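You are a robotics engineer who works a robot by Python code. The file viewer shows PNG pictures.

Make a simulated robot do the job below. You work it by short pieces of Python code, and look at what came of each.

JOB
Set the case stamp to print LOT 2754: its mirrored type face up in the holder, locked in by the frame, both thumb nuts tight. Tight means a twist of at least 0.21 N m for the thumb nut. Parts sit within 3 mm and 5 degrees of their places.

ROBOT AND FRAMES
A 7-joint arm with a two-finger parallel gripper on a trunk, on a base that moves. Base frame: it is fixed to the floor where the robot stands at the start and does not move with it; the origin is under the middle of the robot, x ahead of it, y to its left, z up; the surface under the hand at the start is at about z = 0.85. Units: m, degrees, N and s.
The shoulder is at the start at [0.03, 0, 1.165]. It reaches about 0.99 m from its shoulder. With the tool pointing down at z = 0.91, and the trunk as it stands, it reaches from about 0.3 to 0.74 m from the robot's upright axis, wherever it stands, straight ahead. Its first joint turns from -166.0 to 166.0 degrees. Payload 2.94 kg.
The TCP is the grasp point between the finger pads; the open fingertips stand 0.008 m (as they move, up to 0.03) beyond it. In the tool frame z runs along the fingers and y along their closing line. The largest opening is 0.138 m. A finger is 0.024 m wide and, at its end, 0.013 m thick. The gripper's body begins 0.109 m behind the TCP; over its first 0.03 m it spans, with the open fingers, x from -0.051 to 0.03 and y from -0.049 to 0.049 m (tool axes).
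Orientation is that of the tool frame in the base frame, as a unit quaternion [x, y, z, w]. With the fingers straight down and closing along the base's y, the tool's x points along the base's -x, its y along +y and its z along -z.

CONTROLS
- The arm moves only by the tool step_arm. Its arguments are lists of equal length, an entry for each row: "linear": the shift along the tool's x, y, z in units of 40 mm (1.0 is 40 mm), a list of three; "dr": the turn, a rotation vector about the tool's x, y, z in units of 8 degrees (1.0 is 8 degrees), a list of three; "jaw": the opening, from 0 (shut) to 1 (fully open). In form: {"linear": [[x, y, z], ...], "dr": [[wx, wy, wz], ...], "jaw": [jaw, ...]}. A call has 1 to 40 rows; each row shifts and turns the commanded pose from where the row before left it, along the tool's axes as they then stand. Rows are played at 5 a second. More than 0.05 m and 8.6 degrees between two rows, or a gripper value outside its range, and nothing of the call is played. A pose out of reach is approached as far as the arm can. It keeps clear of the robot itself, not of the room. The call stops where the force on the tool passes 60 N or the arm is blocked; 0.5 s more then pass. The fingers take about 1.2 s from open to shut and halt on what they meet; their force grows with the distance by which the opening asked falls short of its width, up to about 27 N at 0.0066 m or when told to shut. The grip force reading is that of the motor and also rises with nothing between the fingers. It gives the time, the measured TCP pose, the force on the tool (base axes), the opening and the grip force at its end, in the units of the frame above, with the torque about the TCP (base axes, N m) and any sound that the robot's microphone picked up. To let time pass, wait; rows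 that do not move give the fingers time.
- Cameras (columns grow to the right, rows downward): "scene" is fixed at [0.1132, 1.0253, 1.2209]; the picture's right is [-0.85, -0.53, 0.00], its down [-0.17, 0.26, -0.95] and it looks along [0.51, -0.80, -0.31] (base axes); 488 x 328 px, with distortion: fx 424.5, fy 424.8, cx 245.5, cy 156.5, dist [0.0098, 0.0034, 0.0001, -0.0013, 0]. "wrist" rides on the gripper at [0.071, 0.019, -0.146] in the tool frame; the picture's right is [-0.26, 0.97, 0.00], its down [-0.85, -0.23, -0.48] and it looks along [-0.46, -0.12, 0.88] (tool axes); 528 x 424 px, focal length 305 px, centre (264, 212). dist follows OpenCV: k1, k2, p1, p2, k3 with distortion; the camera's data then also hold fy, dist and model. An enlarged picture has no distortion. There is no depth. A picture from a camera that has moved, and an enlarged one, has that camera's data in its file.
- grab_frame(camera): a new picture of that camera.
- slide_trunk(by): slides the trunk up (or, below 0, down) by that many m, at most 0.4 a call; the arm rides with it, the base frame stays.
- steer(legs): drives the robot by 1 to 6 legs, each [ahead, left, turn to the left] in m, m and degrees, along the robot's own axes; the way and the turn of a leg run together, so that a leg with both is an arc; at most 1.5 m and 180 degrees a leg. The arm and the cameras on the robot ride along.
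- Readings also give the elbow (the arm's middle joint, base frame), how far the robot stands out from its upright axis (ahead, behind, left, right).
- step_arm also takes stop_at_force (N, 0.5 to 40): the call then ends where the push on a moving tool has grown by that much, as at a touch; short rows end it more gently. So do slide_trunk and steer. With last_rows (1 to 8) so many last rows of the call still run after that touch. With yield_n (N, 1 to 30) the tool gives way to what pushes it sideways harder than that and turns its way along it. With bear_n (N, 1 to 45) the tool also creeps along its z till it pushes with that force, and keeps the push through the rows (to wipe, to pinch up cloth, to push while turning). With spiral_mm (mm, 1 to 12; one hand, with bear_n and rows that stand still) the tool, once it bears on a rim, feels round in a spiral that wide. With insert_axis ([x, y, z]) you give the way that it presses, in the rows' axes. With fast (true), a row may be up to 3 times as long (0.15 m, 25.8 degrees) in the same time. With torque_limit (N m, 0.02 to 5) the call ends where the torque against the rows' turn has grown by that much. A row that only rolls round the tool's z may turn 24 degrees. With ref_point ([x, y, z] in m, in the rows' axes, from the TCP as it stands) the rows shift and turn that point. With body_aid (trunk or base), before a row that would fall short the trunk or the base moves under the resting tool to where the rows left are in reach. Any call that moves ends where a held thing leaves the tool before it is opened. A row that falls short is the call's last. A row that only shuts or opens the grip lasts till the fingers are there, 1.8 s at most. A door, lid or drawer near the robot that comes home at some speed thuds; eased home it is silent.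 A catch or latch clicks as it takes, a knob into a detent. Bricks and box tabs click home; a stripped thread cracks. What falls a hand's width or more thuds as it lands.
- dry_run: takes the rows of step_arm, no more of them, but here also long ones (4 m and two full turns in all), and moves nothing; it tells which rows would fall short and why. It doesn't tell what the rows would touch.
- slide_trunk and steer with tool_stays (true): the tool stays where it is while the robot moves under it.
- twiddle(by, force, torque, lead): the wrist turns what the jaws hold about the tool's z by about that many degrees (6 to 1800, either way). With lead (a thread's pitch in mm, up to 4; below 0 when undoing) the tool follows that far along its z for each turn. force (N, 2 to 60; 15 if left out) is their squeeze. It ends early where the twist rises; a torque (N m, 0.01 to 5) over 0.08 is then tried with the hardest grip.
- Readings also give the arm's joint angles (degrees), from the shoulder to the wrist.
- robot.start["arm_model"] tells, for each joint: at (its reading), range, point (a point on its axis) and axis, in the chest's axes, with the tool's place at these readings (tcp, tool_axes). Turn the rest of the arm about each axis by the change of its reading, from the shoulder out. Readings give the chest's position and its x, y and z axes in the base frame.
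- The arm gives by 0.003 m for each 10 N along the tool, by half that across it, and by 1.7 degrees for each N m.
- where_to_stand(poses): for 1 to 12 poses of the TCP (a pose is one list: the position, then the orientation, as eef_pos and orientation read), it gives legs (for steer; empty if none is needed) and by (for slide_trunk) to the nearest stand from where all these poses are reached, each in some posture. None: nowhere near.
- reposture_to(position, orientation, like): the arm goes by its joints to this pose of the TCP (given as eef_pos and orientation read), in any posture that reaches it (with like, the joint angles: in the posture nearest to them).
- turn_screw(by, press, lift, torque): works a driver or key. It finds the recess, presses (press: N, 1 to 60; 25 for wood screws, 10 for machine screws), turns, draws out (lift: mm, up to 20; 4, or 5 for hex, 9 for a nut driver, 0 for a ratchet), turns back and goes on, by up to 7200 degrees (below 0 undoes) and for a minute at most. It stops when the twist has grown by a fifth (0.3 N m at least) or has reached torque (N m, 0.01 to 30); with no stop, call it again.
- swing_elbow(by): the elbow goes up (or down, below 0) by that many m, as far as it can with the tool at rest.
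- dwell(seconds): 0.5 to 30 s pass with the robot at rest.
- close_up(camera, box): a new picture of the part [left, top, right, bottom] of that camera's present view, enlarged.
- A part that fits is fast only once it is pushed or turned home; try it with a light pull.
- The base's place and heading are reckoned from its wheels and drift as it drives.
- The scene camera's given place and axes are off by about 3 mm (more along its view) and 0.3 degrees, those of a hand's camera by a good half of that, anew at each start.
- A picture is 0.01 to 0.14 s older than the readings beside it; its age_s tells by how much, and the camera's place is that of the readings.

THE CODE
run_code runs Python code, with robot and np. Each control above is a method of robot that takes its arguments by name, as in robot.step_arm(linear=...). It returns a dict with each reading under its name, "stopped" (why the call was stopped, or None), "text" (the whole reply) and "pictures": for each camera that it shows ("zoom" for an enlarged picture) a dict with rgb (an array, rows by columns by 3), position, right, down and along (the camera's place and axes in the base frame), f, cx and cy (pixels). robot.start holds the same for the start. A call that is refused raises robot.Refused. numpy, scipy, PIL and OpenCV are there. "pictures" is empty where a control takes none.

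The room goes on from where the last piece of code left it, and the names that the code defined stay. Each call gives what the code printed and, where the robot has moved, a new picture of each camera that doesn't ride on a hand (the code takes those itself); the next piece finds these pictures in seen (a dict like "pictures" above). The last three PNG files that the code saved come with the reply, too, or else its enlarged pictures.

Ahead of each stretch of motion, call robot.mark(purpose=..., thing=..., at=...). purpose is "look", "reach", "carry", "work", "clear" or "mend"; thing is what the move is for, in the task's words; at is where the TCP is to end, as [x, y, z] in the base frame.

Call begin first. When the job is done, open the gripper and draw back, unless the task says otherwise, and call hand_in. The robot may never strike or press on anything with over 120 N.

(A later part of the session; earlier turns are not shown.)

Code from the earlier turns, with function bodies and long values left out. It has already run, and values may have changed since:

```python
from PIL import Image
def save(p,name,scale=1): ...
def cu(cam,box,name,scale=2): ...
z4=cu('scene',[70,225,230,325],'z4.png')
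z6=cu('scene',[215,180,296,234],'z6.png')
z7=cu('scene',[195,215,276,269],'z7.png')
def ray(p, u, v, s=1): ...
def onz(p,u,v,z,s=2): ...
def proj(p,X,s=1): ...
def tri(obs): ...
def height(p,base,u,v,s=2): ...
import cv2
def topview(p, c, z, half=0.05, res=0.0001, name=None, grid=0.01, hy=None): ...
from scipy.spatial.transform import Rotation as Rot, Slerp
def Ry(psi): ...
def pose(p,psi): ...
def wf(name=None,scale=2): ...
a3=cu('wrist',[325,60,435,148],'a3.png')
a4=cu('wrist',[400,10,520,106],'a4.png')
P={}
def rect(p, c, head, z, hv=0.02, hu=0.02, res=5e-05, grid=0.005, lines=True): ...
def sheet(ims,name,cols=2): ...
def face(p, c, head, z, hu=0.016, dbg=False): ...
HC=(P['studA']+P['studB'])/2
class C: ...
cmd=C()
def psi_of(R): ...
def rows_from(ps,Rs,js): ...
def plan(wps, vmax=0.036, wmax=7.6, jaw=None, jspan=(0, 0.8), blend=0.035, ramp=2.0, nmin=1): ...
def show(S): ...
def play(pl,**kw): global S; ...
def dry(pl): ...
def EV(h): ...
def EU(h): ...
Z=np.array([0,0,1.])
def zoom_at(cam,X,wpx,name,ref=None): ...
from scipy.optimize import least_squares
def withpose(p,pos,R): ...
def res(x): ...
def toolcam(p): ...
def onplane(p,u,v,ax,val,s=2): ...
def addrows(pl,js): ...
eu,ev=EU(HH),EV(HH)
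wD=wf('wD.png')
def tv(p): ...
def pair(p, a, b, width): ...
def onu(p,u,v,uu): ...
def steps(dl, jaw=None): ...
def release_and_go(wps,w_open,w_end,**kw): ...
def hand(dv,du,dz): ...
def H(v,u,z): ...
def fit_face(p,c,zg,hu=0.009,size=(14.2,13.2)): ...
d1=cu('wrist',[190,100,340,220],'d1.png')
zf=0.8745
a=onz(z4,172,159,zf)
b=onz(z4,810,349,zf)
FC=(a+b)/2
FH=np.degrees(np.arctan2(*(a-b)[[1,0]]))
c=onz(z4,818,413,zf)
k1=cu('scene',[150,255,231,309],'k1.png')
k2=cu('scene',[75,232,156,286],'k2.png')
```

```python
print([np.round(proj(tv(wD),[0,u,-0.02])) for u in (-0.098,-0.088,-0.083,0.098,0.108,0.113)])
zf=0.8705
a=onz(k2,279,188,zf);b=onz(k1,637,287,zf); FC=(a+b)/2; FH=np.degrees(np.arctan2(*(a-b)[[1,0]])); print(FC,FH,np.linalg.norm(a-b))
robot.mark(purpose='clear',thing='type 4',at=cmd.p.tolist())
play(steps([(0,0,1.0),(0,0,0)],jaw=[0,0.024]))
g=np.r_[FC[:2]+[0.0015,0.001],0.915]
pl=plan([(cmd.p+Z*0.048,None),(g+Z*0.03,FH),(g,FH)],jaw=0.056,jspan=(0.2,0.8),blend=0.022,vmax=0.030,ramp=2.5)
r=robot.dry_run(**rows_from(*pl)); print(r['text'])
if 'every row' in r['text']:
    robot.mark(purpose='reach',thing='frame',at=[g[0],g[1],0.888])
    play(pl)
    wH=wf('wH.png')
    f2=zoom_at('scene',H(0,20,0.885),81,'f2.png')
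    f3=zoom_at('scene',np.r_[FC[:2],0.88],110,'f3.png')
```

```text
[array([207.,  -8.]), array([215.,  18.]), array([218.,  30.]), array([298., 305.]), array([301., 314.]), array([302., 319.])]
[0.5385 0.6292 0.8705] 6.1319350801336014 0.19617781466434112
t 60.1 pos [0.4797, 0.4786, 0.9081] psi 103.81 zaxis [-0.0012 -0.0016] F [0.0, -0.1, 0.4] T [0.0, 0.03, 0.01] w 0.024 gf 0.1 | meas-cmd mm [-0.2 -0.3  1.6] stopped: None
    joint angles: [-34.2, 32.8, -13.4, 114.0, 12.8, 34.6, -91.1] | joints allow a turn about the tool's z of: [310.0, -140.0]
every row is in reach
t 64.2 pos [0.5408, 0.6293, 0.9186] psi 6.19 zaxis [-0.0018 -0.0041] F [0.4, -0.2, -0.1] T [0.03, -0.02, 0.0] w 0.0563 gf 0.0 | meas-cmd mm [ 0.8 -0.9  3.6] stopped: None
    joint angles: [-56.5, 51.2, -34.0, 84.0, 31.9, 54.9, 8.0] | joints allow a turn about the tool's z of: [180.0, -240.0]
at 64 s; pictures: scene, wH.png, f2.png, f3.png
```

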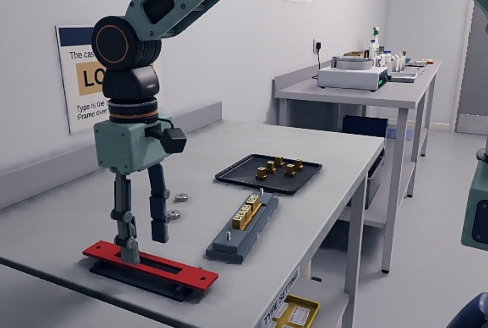

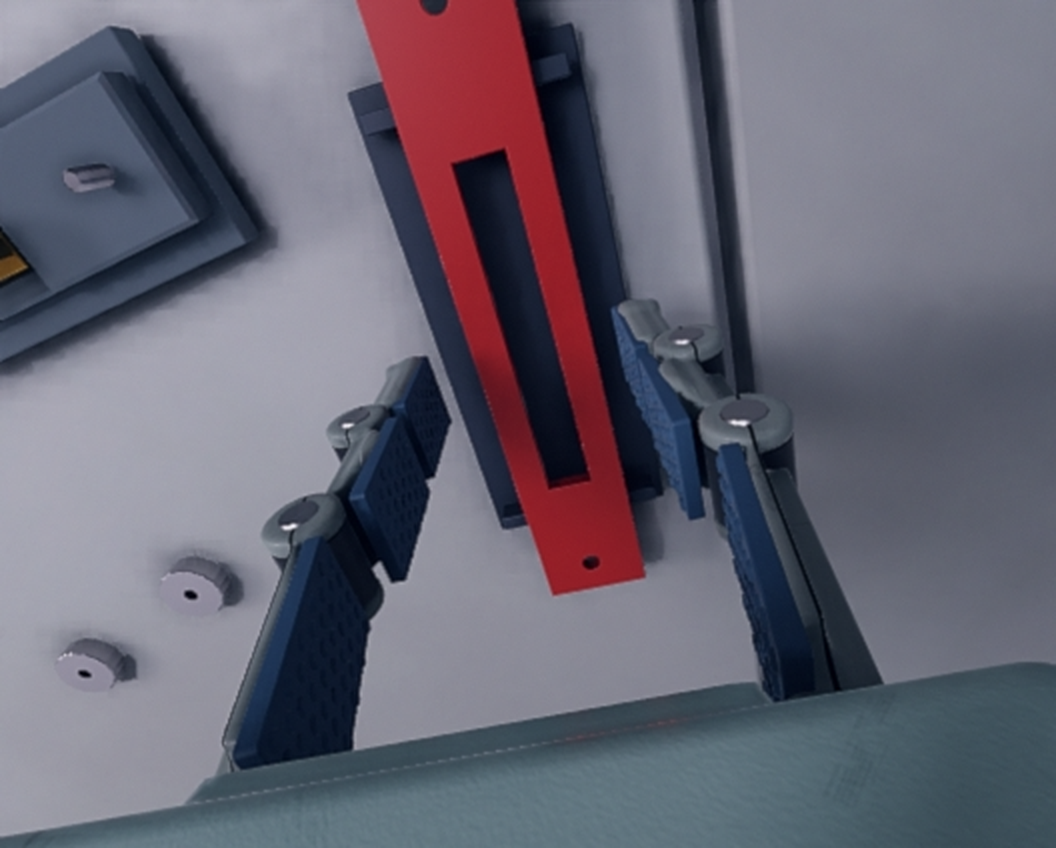

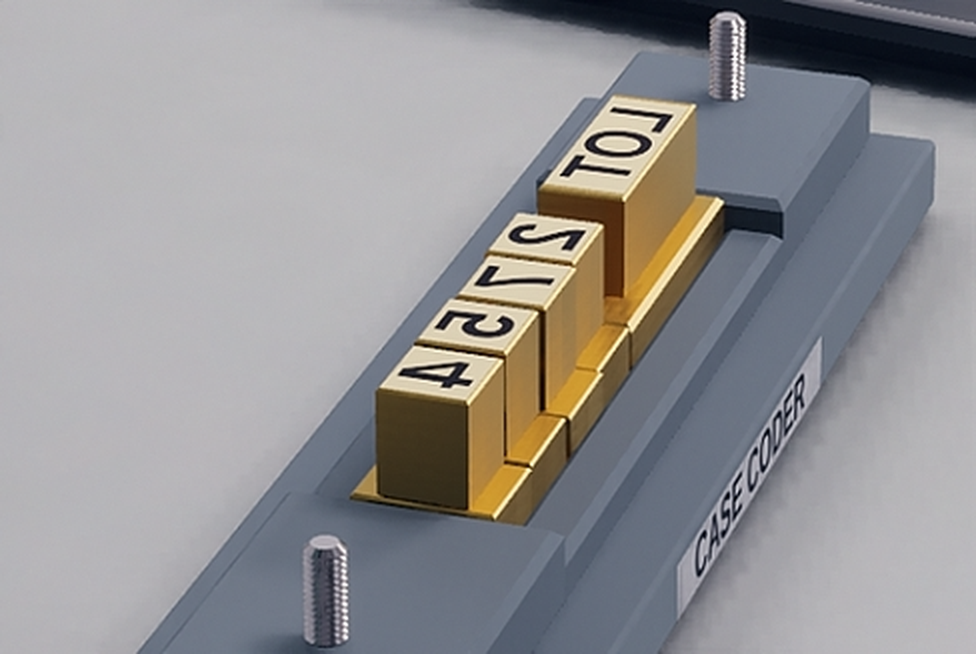

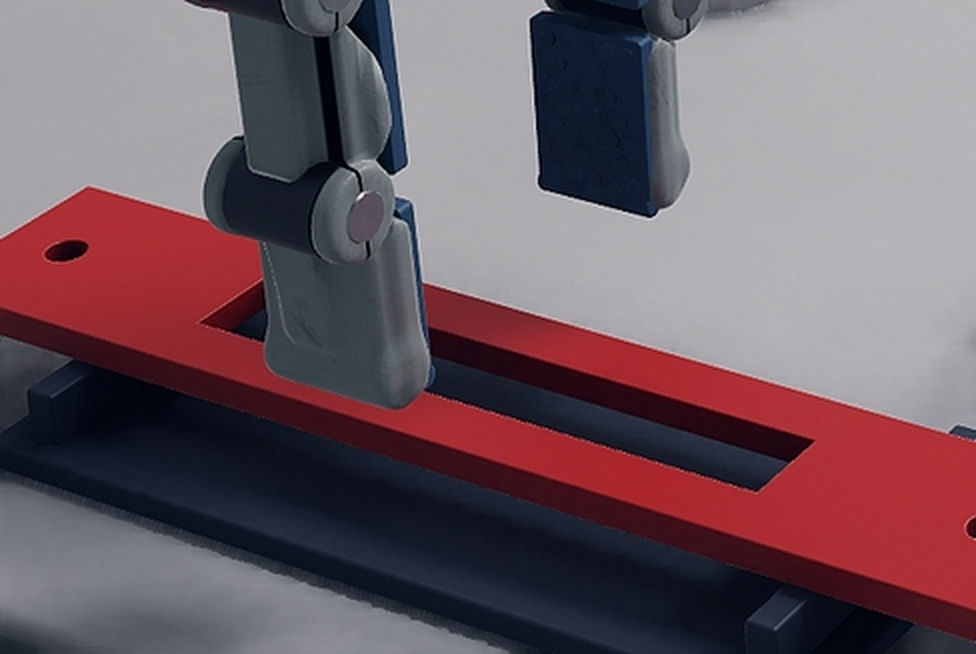

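```python
m1=cu('wrist',[165,0,290,100],'m1.png'); m2=cu('wrist',[235,215,345,303],'m2.png'); m3=cu('wrist',[185,120,335,240],'m3.png')
def redmask(p):
    im=np.asarray(p['rgb']).astype(float); return im[...,0]-0.5*(im[...,1]+im[...,2])
def hole(p,near):
    r=redmask(p); m=(r<0.55*np.median(r[r>40])).astype(np.uint8)
    cs,_=cv2.findContours(m,cv2.RETR_LIST,cv2.CHAIN_APPROX_NONE)
    c=min([k for k in cs if len(k)>30],key=lambda k:np.linalg.norm(k.reshape(-1,2).mean(0)-near)).reshape(-1,2)
    c=c[(c[:,1]>1)]; e=cv2.fitEllipse(c.astype(np.float32)); return e
for z in (-0.046,-0.048):
    print(z,[np.round(onz(tv(wH),u,v,z)*1000,1) for u,v in ((452,163),(505,150),(549,489),(590,482),(591,562),(554,595),(644,576))])
```

```text
-0.046 [array([  7.1, -59.6, -46. ]), array([ -8.8, -59. , -46. ]), array([  7.7,  58.6, -46. ]), array([ -8.1,  59.5, -46. ]), array([ -0.2,  97.9, -46. ]), array([ 18.8, 111.5, -46. ]), array([-19.7, 110.9, -46. ])]
-0.048 [array([  7.3, -59.5, -48. ]), array([ -8.7, -58.8, -48. ]), array([  7.9,  59.9, -48. ]), array([ -8. ,  60.8, -48. ]), array([  0. ,  99.6, -48. ]), array([ 19.1, 113.4, -48. ]), array([-19.8, 112.8, -48. ])]
at 64 s; pictures: m1.png, m2.png, m3.png
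```

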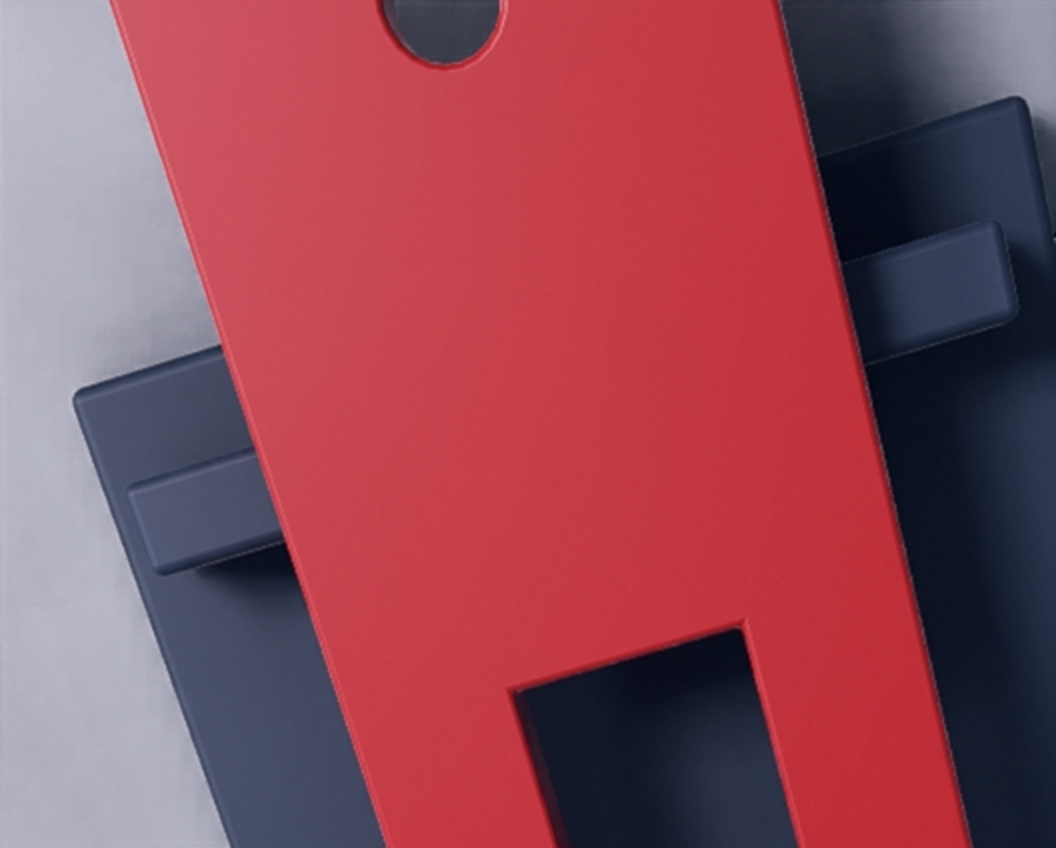

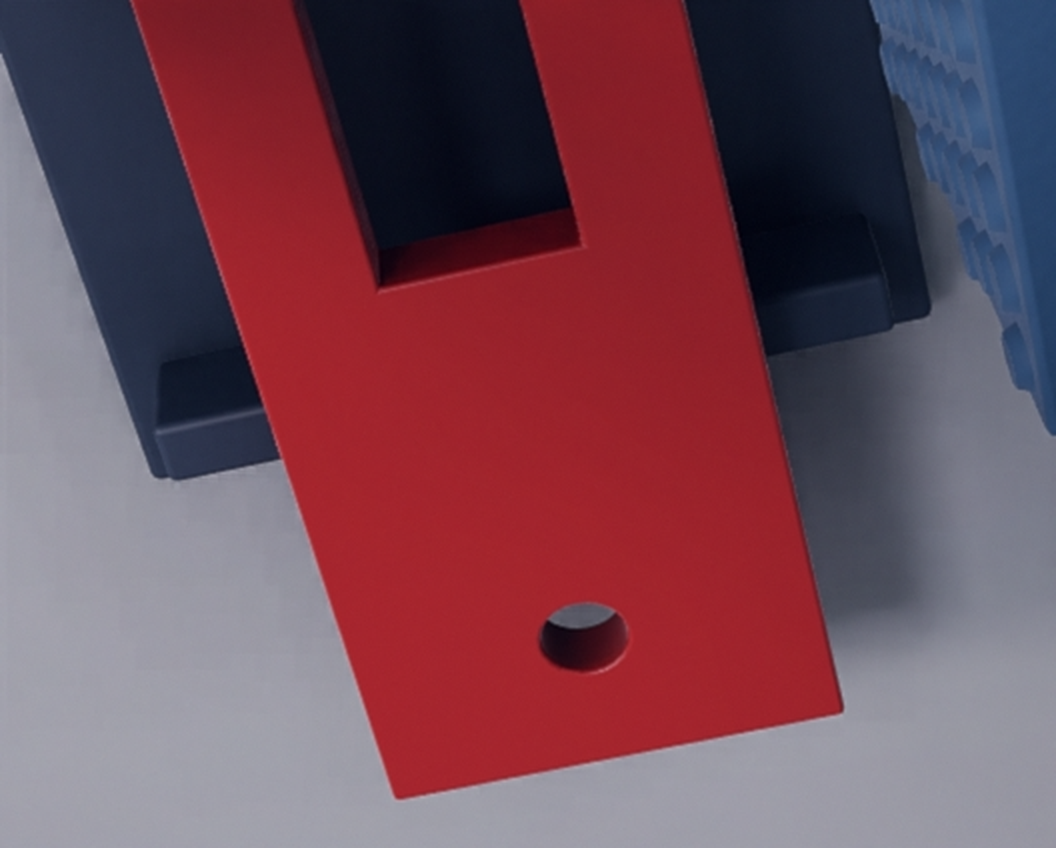

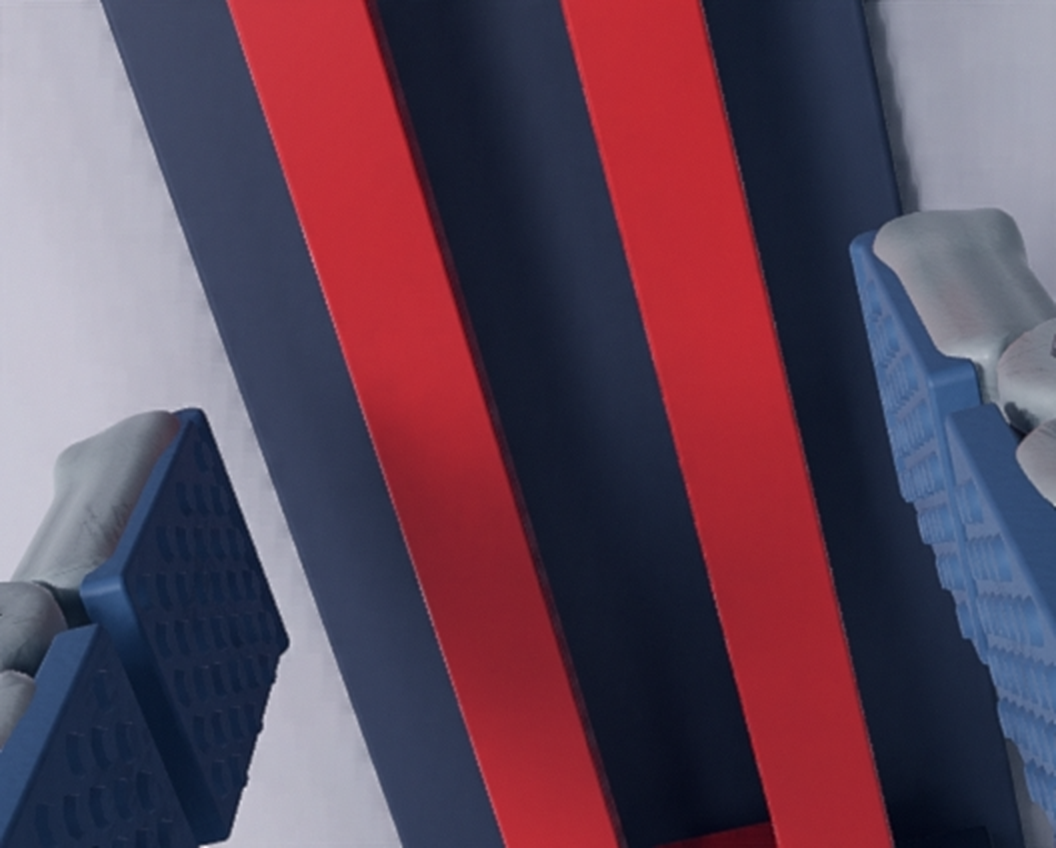

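```python
def onpl(p,u,v,c,n):
    o,d=ray(p,u,v,2); return o+d*((c-o)@n)/(d@n)
n=EU(FH)
for u,v in ((539,188),(652,217)):
    X=onpl(f3,u,v,FC-n*0.0287,n); print('far tip',(X-FC)@EV(FH)*1000,(X[2]-zf)*1000)
X=onpl(f3,436,383,FC+n*0.0277,n); print('near tip',(X-FC)@EV(FH)*1000,(X[2]-zf)*1000)
print(pair(m3,(203,411),(850,247),0.0563))
ob=[(m1,443,3,(0,-98)),(m2,584,638,(0,98)),(m1,513,691,(8,-58.7)),(m1,744,625,(-8,-58.7)),(m2,378,291,(8,58.7)),(m2,583,246,(-8,58.7)),(m2,396,799,(19.6,112)),(m2,843,712,(-19.6,112))]
def res(x):
    R=Rot.from_rotvec(np.radians(x[3:6])); return np.concatenate([proj(tv(p),x[:3]/1000+R.apply([a/1000,b/1000,0]),2)-[u,v] for p,u,v,(a,b) in ob])
s=least_squares(res,[0,0,-46,0,0,0]); print(s.x,np.round(s.fun,1))
```

```text
far tip 12.180968433460839 19.621292161647098
far tip -12.303979799275993 19.949636955081562
near tip -10.956278689356443 18.08012614729282
(array([  0.1 , -11.51, -25.2 ]), np.float64(-0.09))
[ -0.7656  -0.2184 -46.2654   0.6641  -0.0338  -0.131 ] [-0.5 -6.5  0.1  0.5  4.8  5.1 -3.8  6.2  2.6 -6.9 -4.  -5.4  2.7  4.
 -1.7  3.9]
at 64 s; pictures: none, as the robot has not moved
```

```python
g=cmd.p+hand(-0.7,-0.7,-26.5)
robot.mark(purpose='reach',thing='frame',at=g.tolist())
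play(addrows(plan([(g,None)],vmax=0.012,jaw=0.051),[0.045,0.0]))
GF=cmd.p.copy()
wI=wf('wI.png')
f3=zoom_at('scene',np.r_[FC[:2],0.87],110,'f3.png')
m3=cu('wrist',[185,120,335,240],'m3.png')
```

```text
t 66.5 pos [0.5383, 0.6303, 0.8901] psi 6.19 zaxis [ 0.0003 -0.006 ] F [-0.7, 0.0, 0.1] T [-0.03, -0.02, -0.01] w 0.0402 gf 26.8 | meas-cmd mm [-0.9 -0.5  1.6] stopped: None
    mean force: [0.05, 0.07, -0.28] | joint angles: [-55.8, 53.5, -32.4, 84.3, 32.8, 52.1, 7.6] | joints allow a turn about the tool's z of: [180.0, -240.0]
at 67 s; pictures: scene, wI.png, f3.png, m3.png
```

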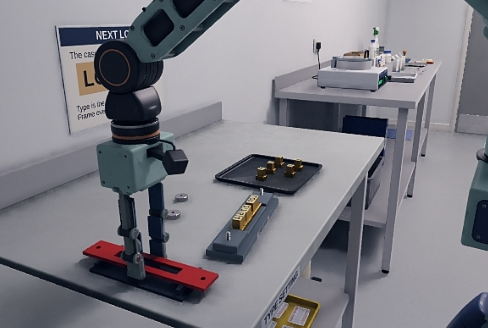

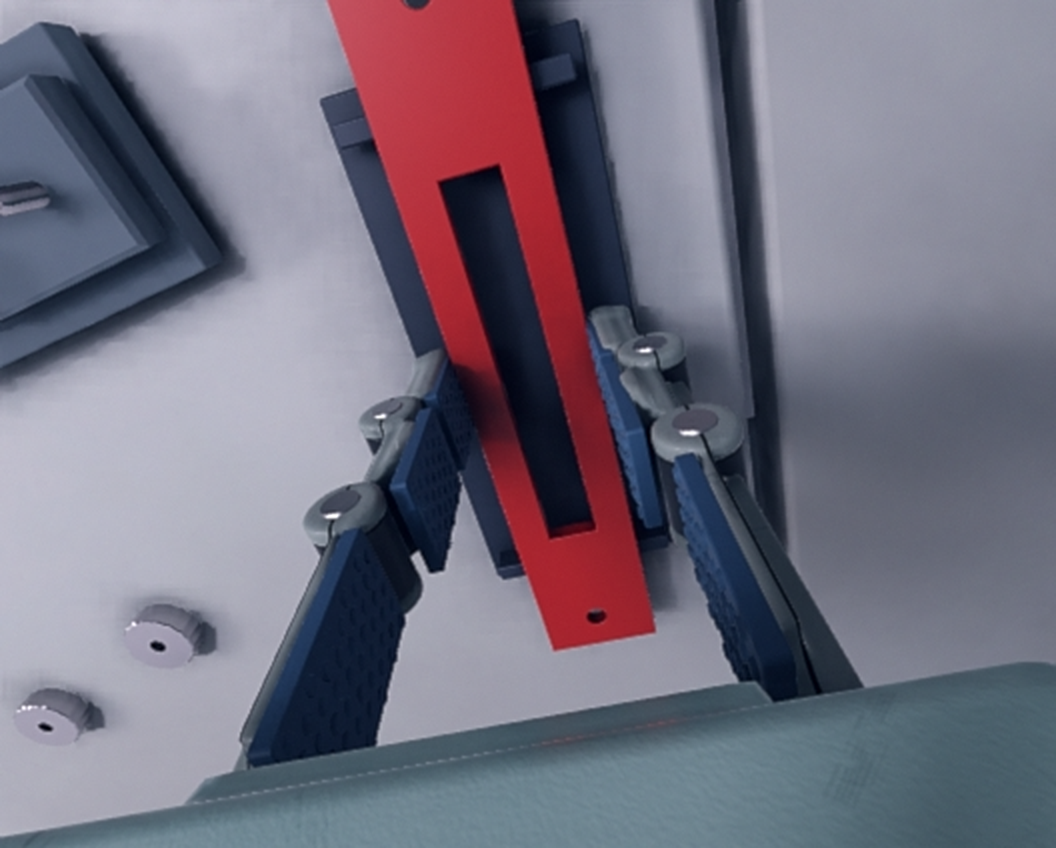

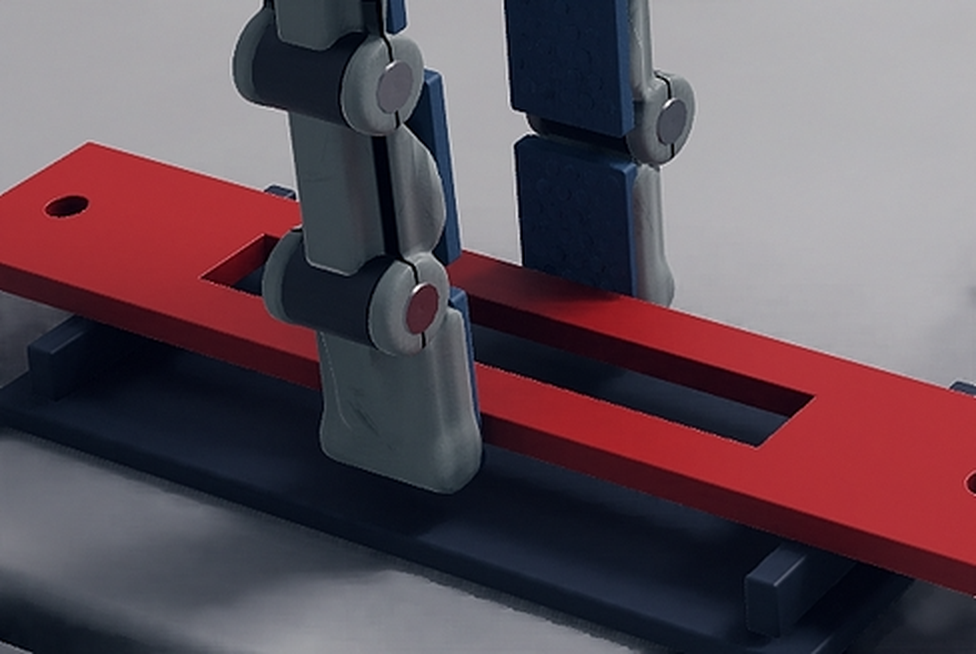

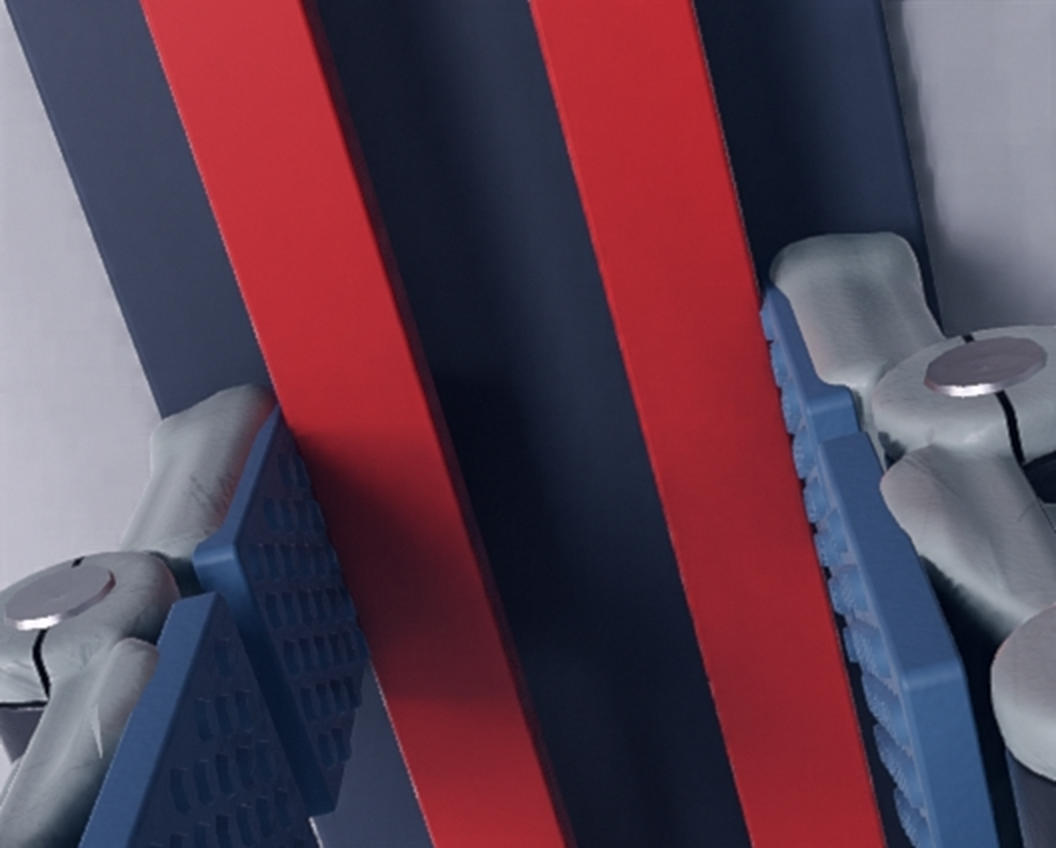

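```python
robot.mark(purpose='carry',thing='frame',at=H(0.2,1.6,0.8985).tolist())
play(plan([(cmd.p+Z*0.056,None),(H(0.2,1.6,0.948),103.8),(H(0.2,1.6,0.9215),103.8)],blend=0.022,vmax=0.025,wmax=7.0,ramp=3))
wJ=wf('wJ.png')
def fviews():
    global n1,n2,n3,ns
    n1=cu('wrist',[160,0,310,120],'n1.png'); n2=cu('wrist',[185,100,335,220],'n2.png'); n3=cu('wrist',[215,210,365,330],'n3.png')
    ns=zoom_at('scene',H(0,10,0.885),120,'ns.png')
fviews()
def mosaic(ps,z,hu=0.115,hv=0.022,res=0.00015,c=(0,0),grid=0.005):
    A=None
    for p in ps:
        I=np.asarray(rect(tv(p),c,0,z,hv,hu,res,grid)).copy()
        if A is None: A=I
        else:
            m=cv2.dilate((A.sum(2)==0).astype(np.uint8),np.ones((5,5)))>0; m&=I.sum(2)>0; A[m]=I[m]
    return Image.fromarray(A)
save(wJ,'wJ.png',2)
sheet([mosaic([n1,n2,n3],-0.0195),mosaic([n1,n2,n3],-0.030)],'r.png',1)
```

```text
t 71.0 pos [0.4936, 0.4223, 0.9239] psi 103.97 zaxis [0.0012 0.0016] F [0.3, -0.2, -0.3] T [0.01, -0.02, 0.01] w 0.0402 gf 26.5 | meas-cmd mm [ 0.9 -0.4  2.4] stopped: None
    joint angles: [-27.1, 30.3, -13.8, 115.0, 12.1, 36.0, -98.3] | joints allow a turn about the tool's z of: [310.0, -140.0]
at 71 s; pictures: scene, ns.png, wJ.png, r.png
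```

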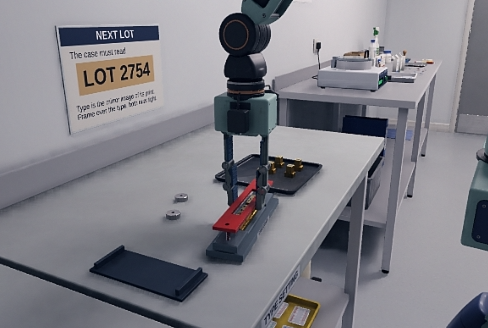

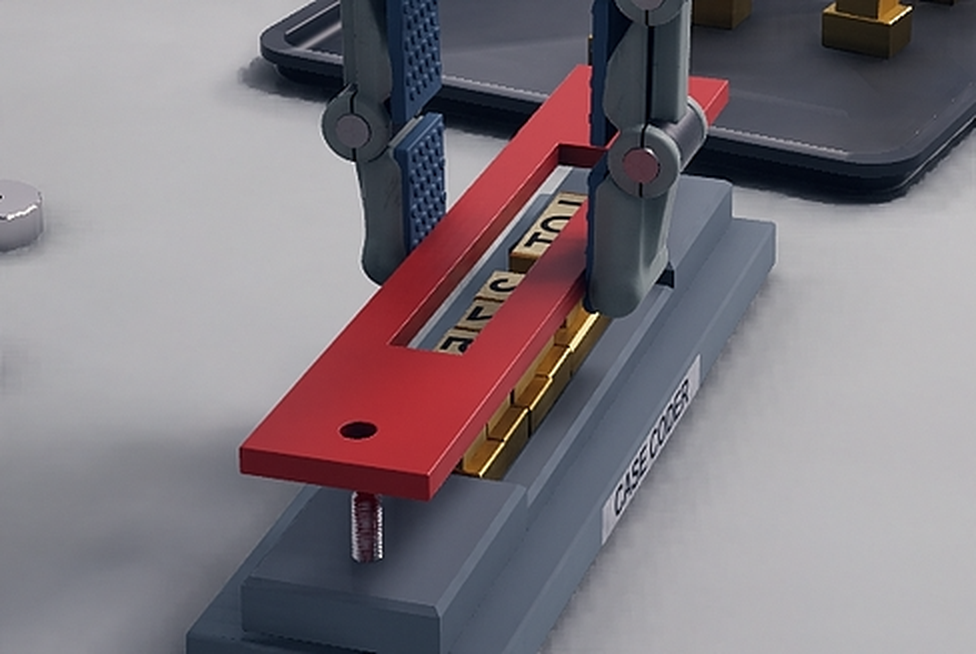

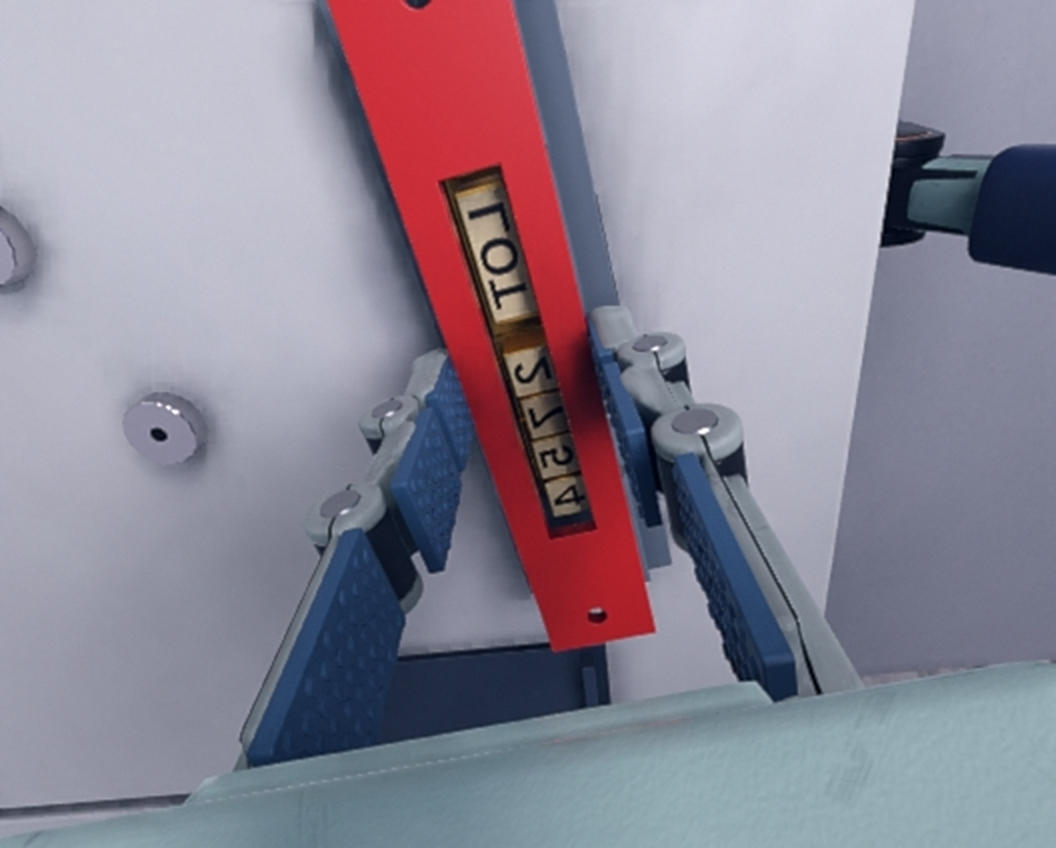

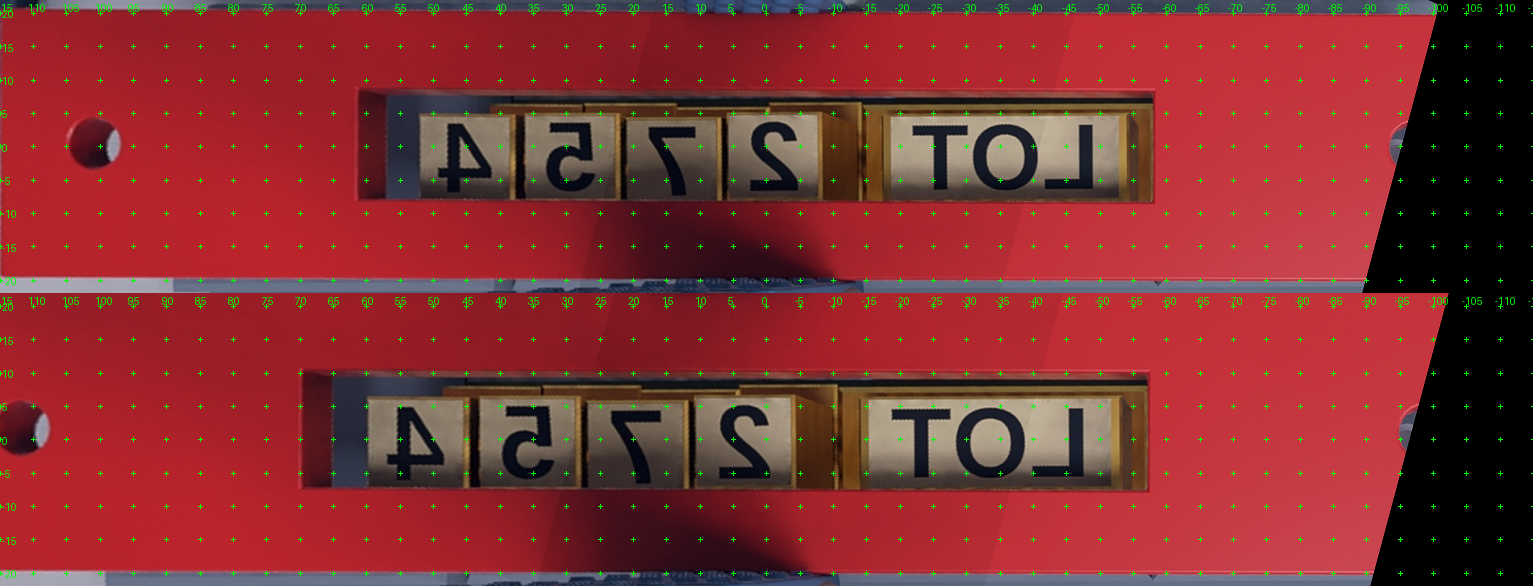

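```python
def hv(X): return np.round([(X-HC)@ev*1000,(X-HC)@eu*1000,X[2]*1000],2)
print('studs (scene)',hv(onz(z7,397,206,0.8905)),hv(onz(z6,560,101,0.8905)))
for z in (0.903,0.904,0.905):
    print(z,'holeB',hv(onz(ns,359,430,z)),[hv(onz(ns,u,v,z))[:2] for u,v in ((239,447),(429,475),(574,64),(728,79),(387,344),(561,143))])
save(n1,'n1.png',2);save(n3,'n3.png',2)
sheet([mosaic([n1,n2,n3],-0.018,hu=0.035,hv=0.012,res=0.00005,c=(0,-0.03)),mosaic([n1,n2,n3],-0.029,hu=0.035,hv=0.012,res=0.00005,c=(0,-0.03)),mosaic([n3,n2],-0.018,hu=0.035,hv=0.012,res=0.00005,c=(0,0.03)),mosaic([n3,n2],-0.029,hu=0.035,hv=0.012,res=0.00005,c=(0,0.03))],'r.png',1)
# LOT face against the studs, from the first top view
sA=onz(a3,291,596,0.8905); sB=onz(a4,880,320,0.8905); F=face(a3,(P['Lb']+P['Tt'])/2,14,0.893,hu=0.03); print(hv(F[0])-hv((sA+sB)/2),np.linalg.norm(sA-sB))
```

```text
studs (scene) [ -1.19  98.95 890.5 ] [ -1.02 -97.68 890.5 ]
0.903 holeB [  1.07  96.66 903.  ] [array([ 21.16, 110.98]), array([-18.64, 110.28]), array([  20.36, -112.26]), array([ -20.01, -114.35]), array([ 9.33, 57.77]), array([  7.63, -60.3 ])]
0.904 holeB [  0.37  98.49 904.  ] [array([ 20.4 , 112.77]), array([-19.28, 112.07]), array([  19.6 , -109.77]), array([ -20.64, -111.85]), array([ 8.61, 59.72]), array([  6.91, -57.98])]
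0.905 holeB [ -0.33 100.32 905.  ] [array([ 19.63, 114.55]), array([-19.92, 113.86]), array([  18.84, -107.28]), array([ -21.28, -109.36]), array([ 7.88, 61.67]), array([  6.19, -55.65])]
[ -0.06 -35.27   2.5 ] 0.1956824448740307
at 71 s; pictures: n1.png, n3.png, r.png
```

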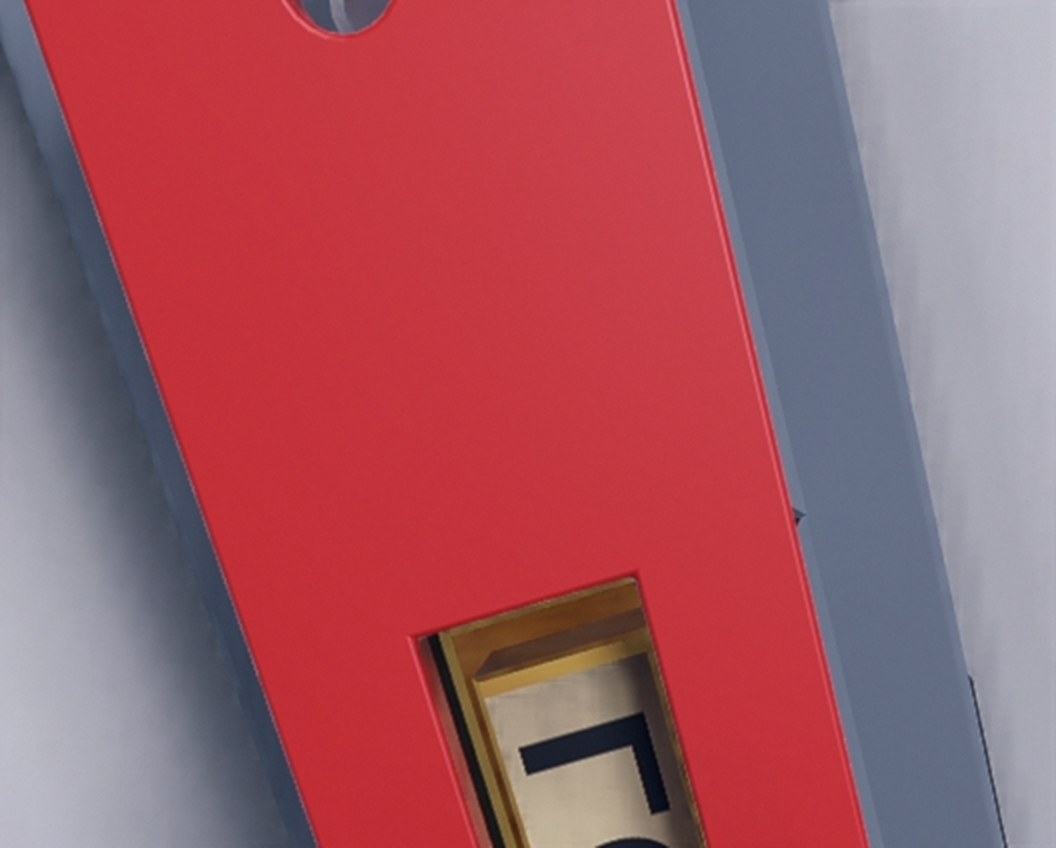

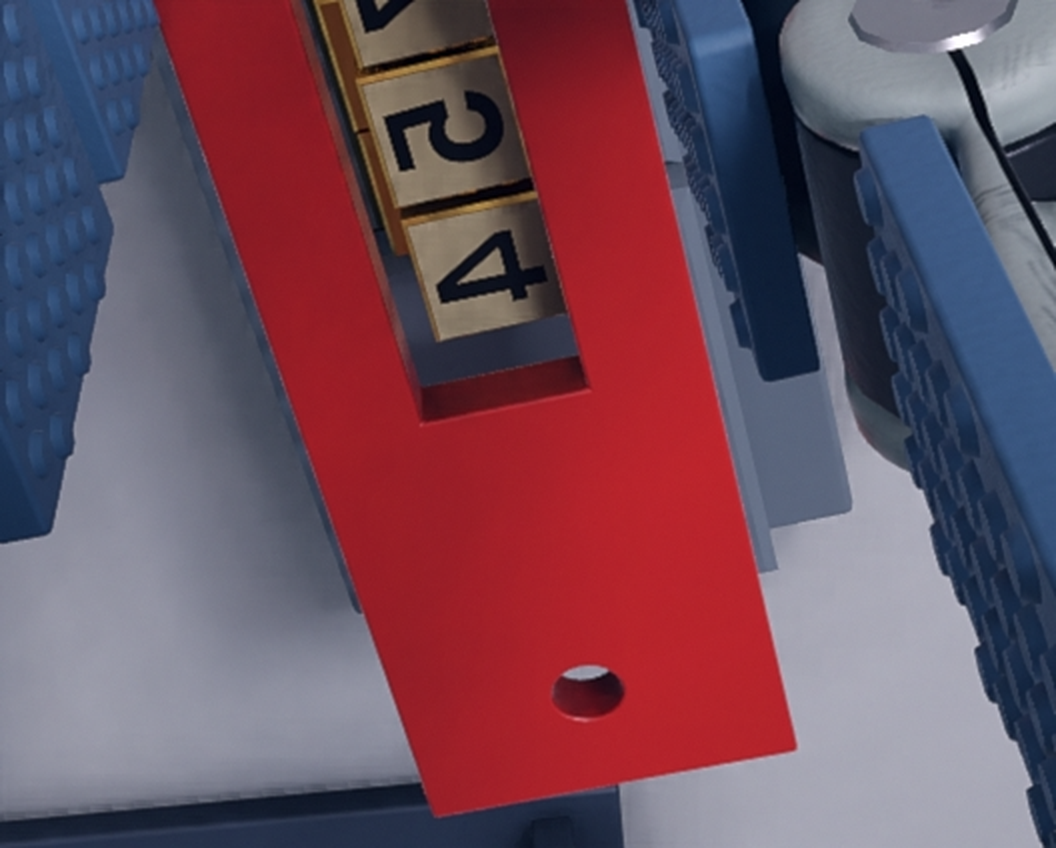

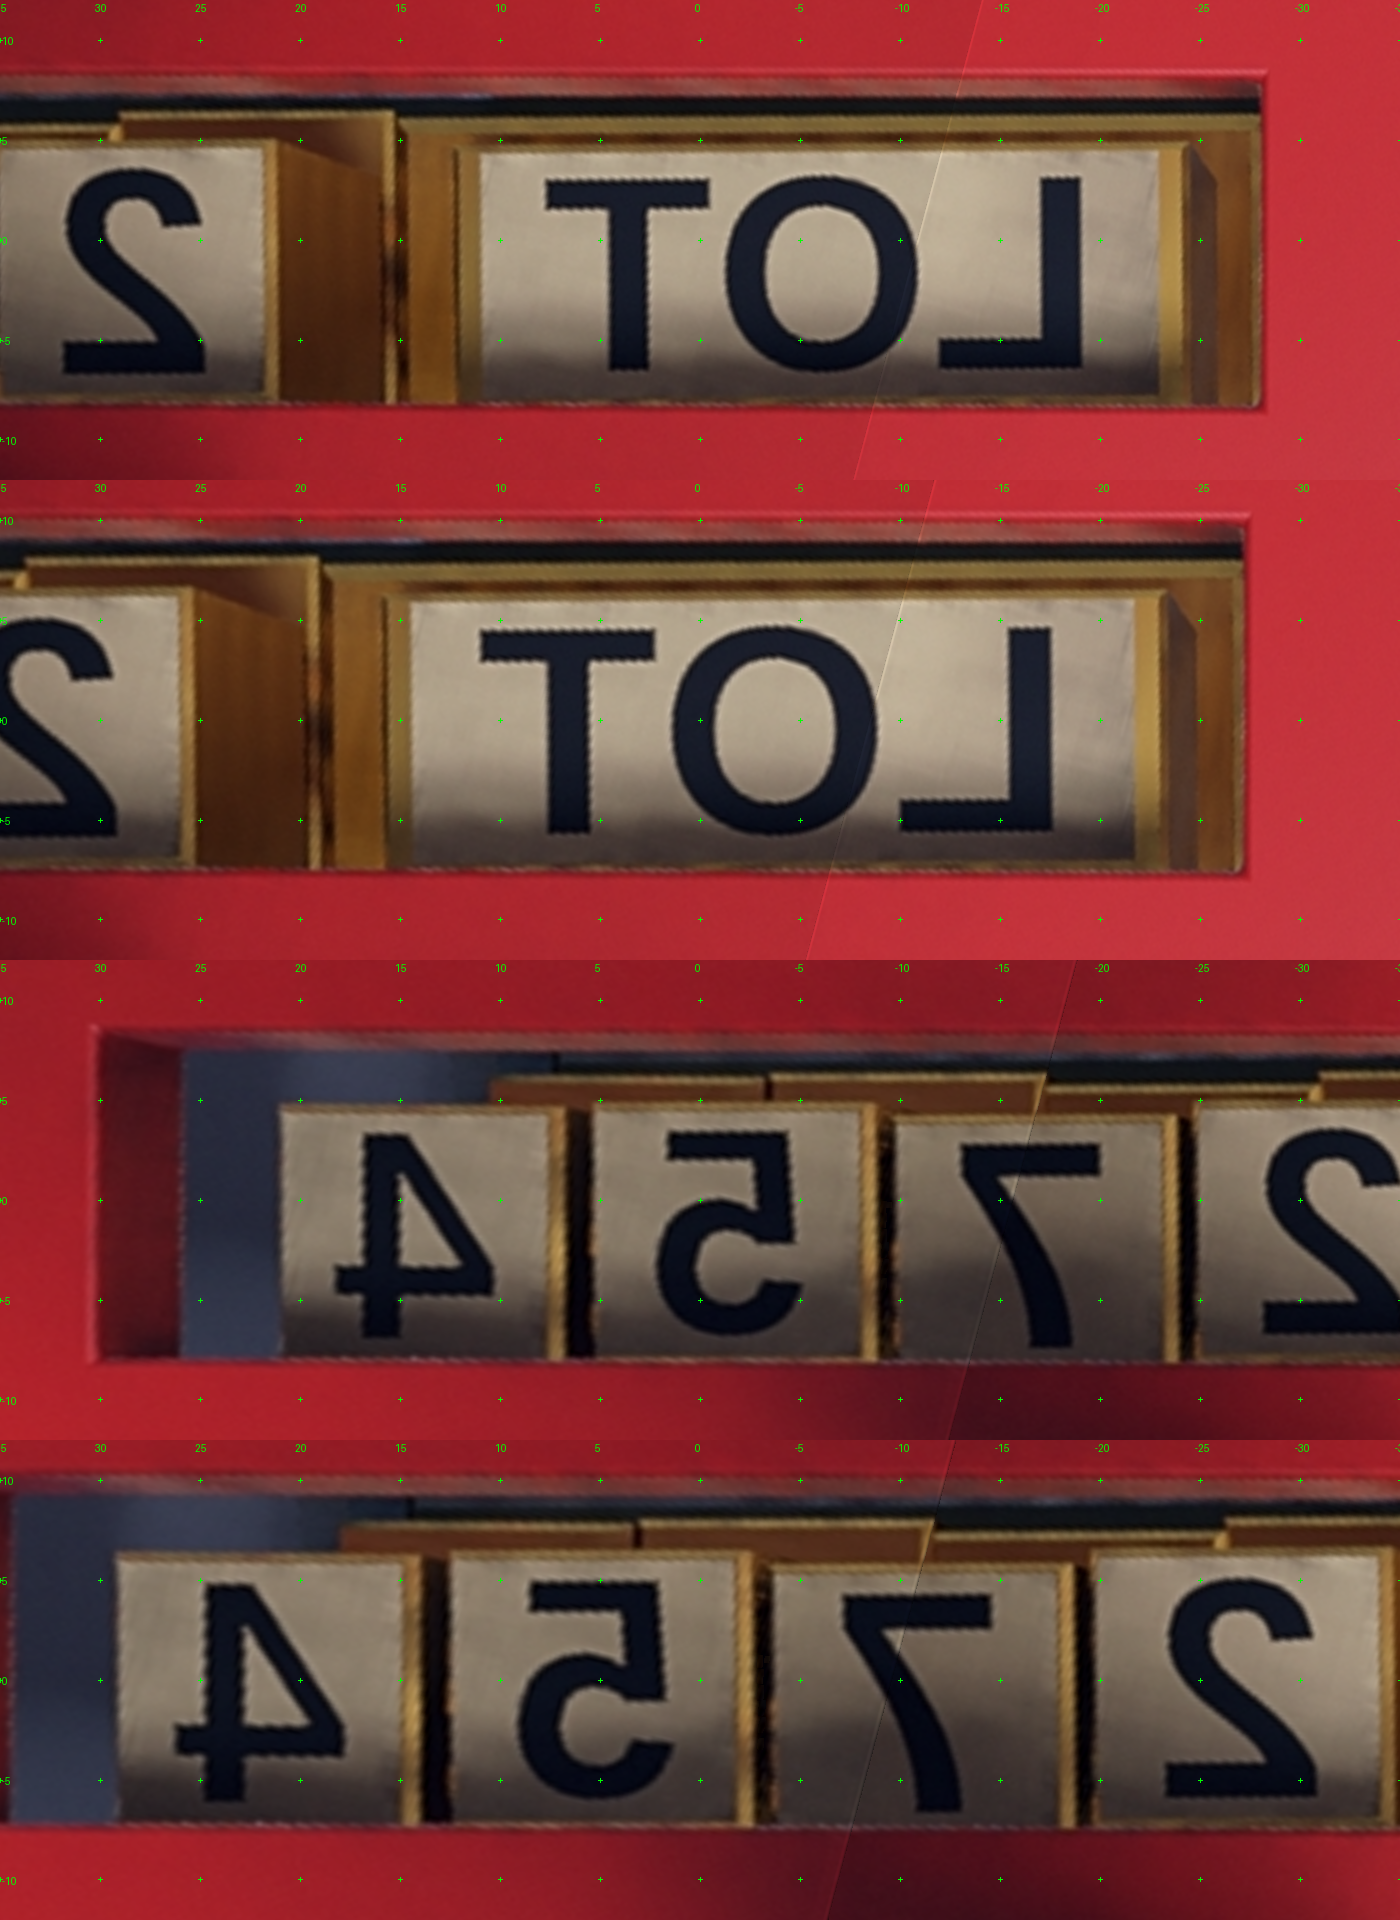

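```python
robot.mark(purpose='carry',thing='frame',at=(cmd.p-ev*0.001+eu*0.0005-Z*0.0235).tolist())
play(steps([(-0.35,0.2,-1.0,0.12),(-0.4,0.2,-1.5,0.14),(-0.2,0.15,-1.2,0.1),(0,0,-0.6)]),stop_at_force=4)
fviews()
sheet([mosaic([n1,n2,n3],-0.0245,hu=0.035,hv=0.012,res=0.00005,c=(0,-0.03)),mosaic([n3,n2],-0.0245,hu=0.035,hv=0.012,res=0.00005,c=(0,0.03))],'r.png',1)
```

```text
t 71.9 pos [0.4919, 0.4249, 0.9202] psi 104.47 zaxis [0.0009 0.0044] F [-0.2, 0.3, -1.5] T [0.02, 0.0, 0.04] w 0.0402 gf 27.3 | meas-cmd mm [0.3 1.9 3. ] stopped: None
    joint angles: [-27.0, 30.6, -13.5, 115.2, 12.1, 35.4, -98.6] | joints allow a turn about the tool's z of: [310.0, -140.0]
at 72 s; pictures: scene, n3.png, ns.png, r.png
```

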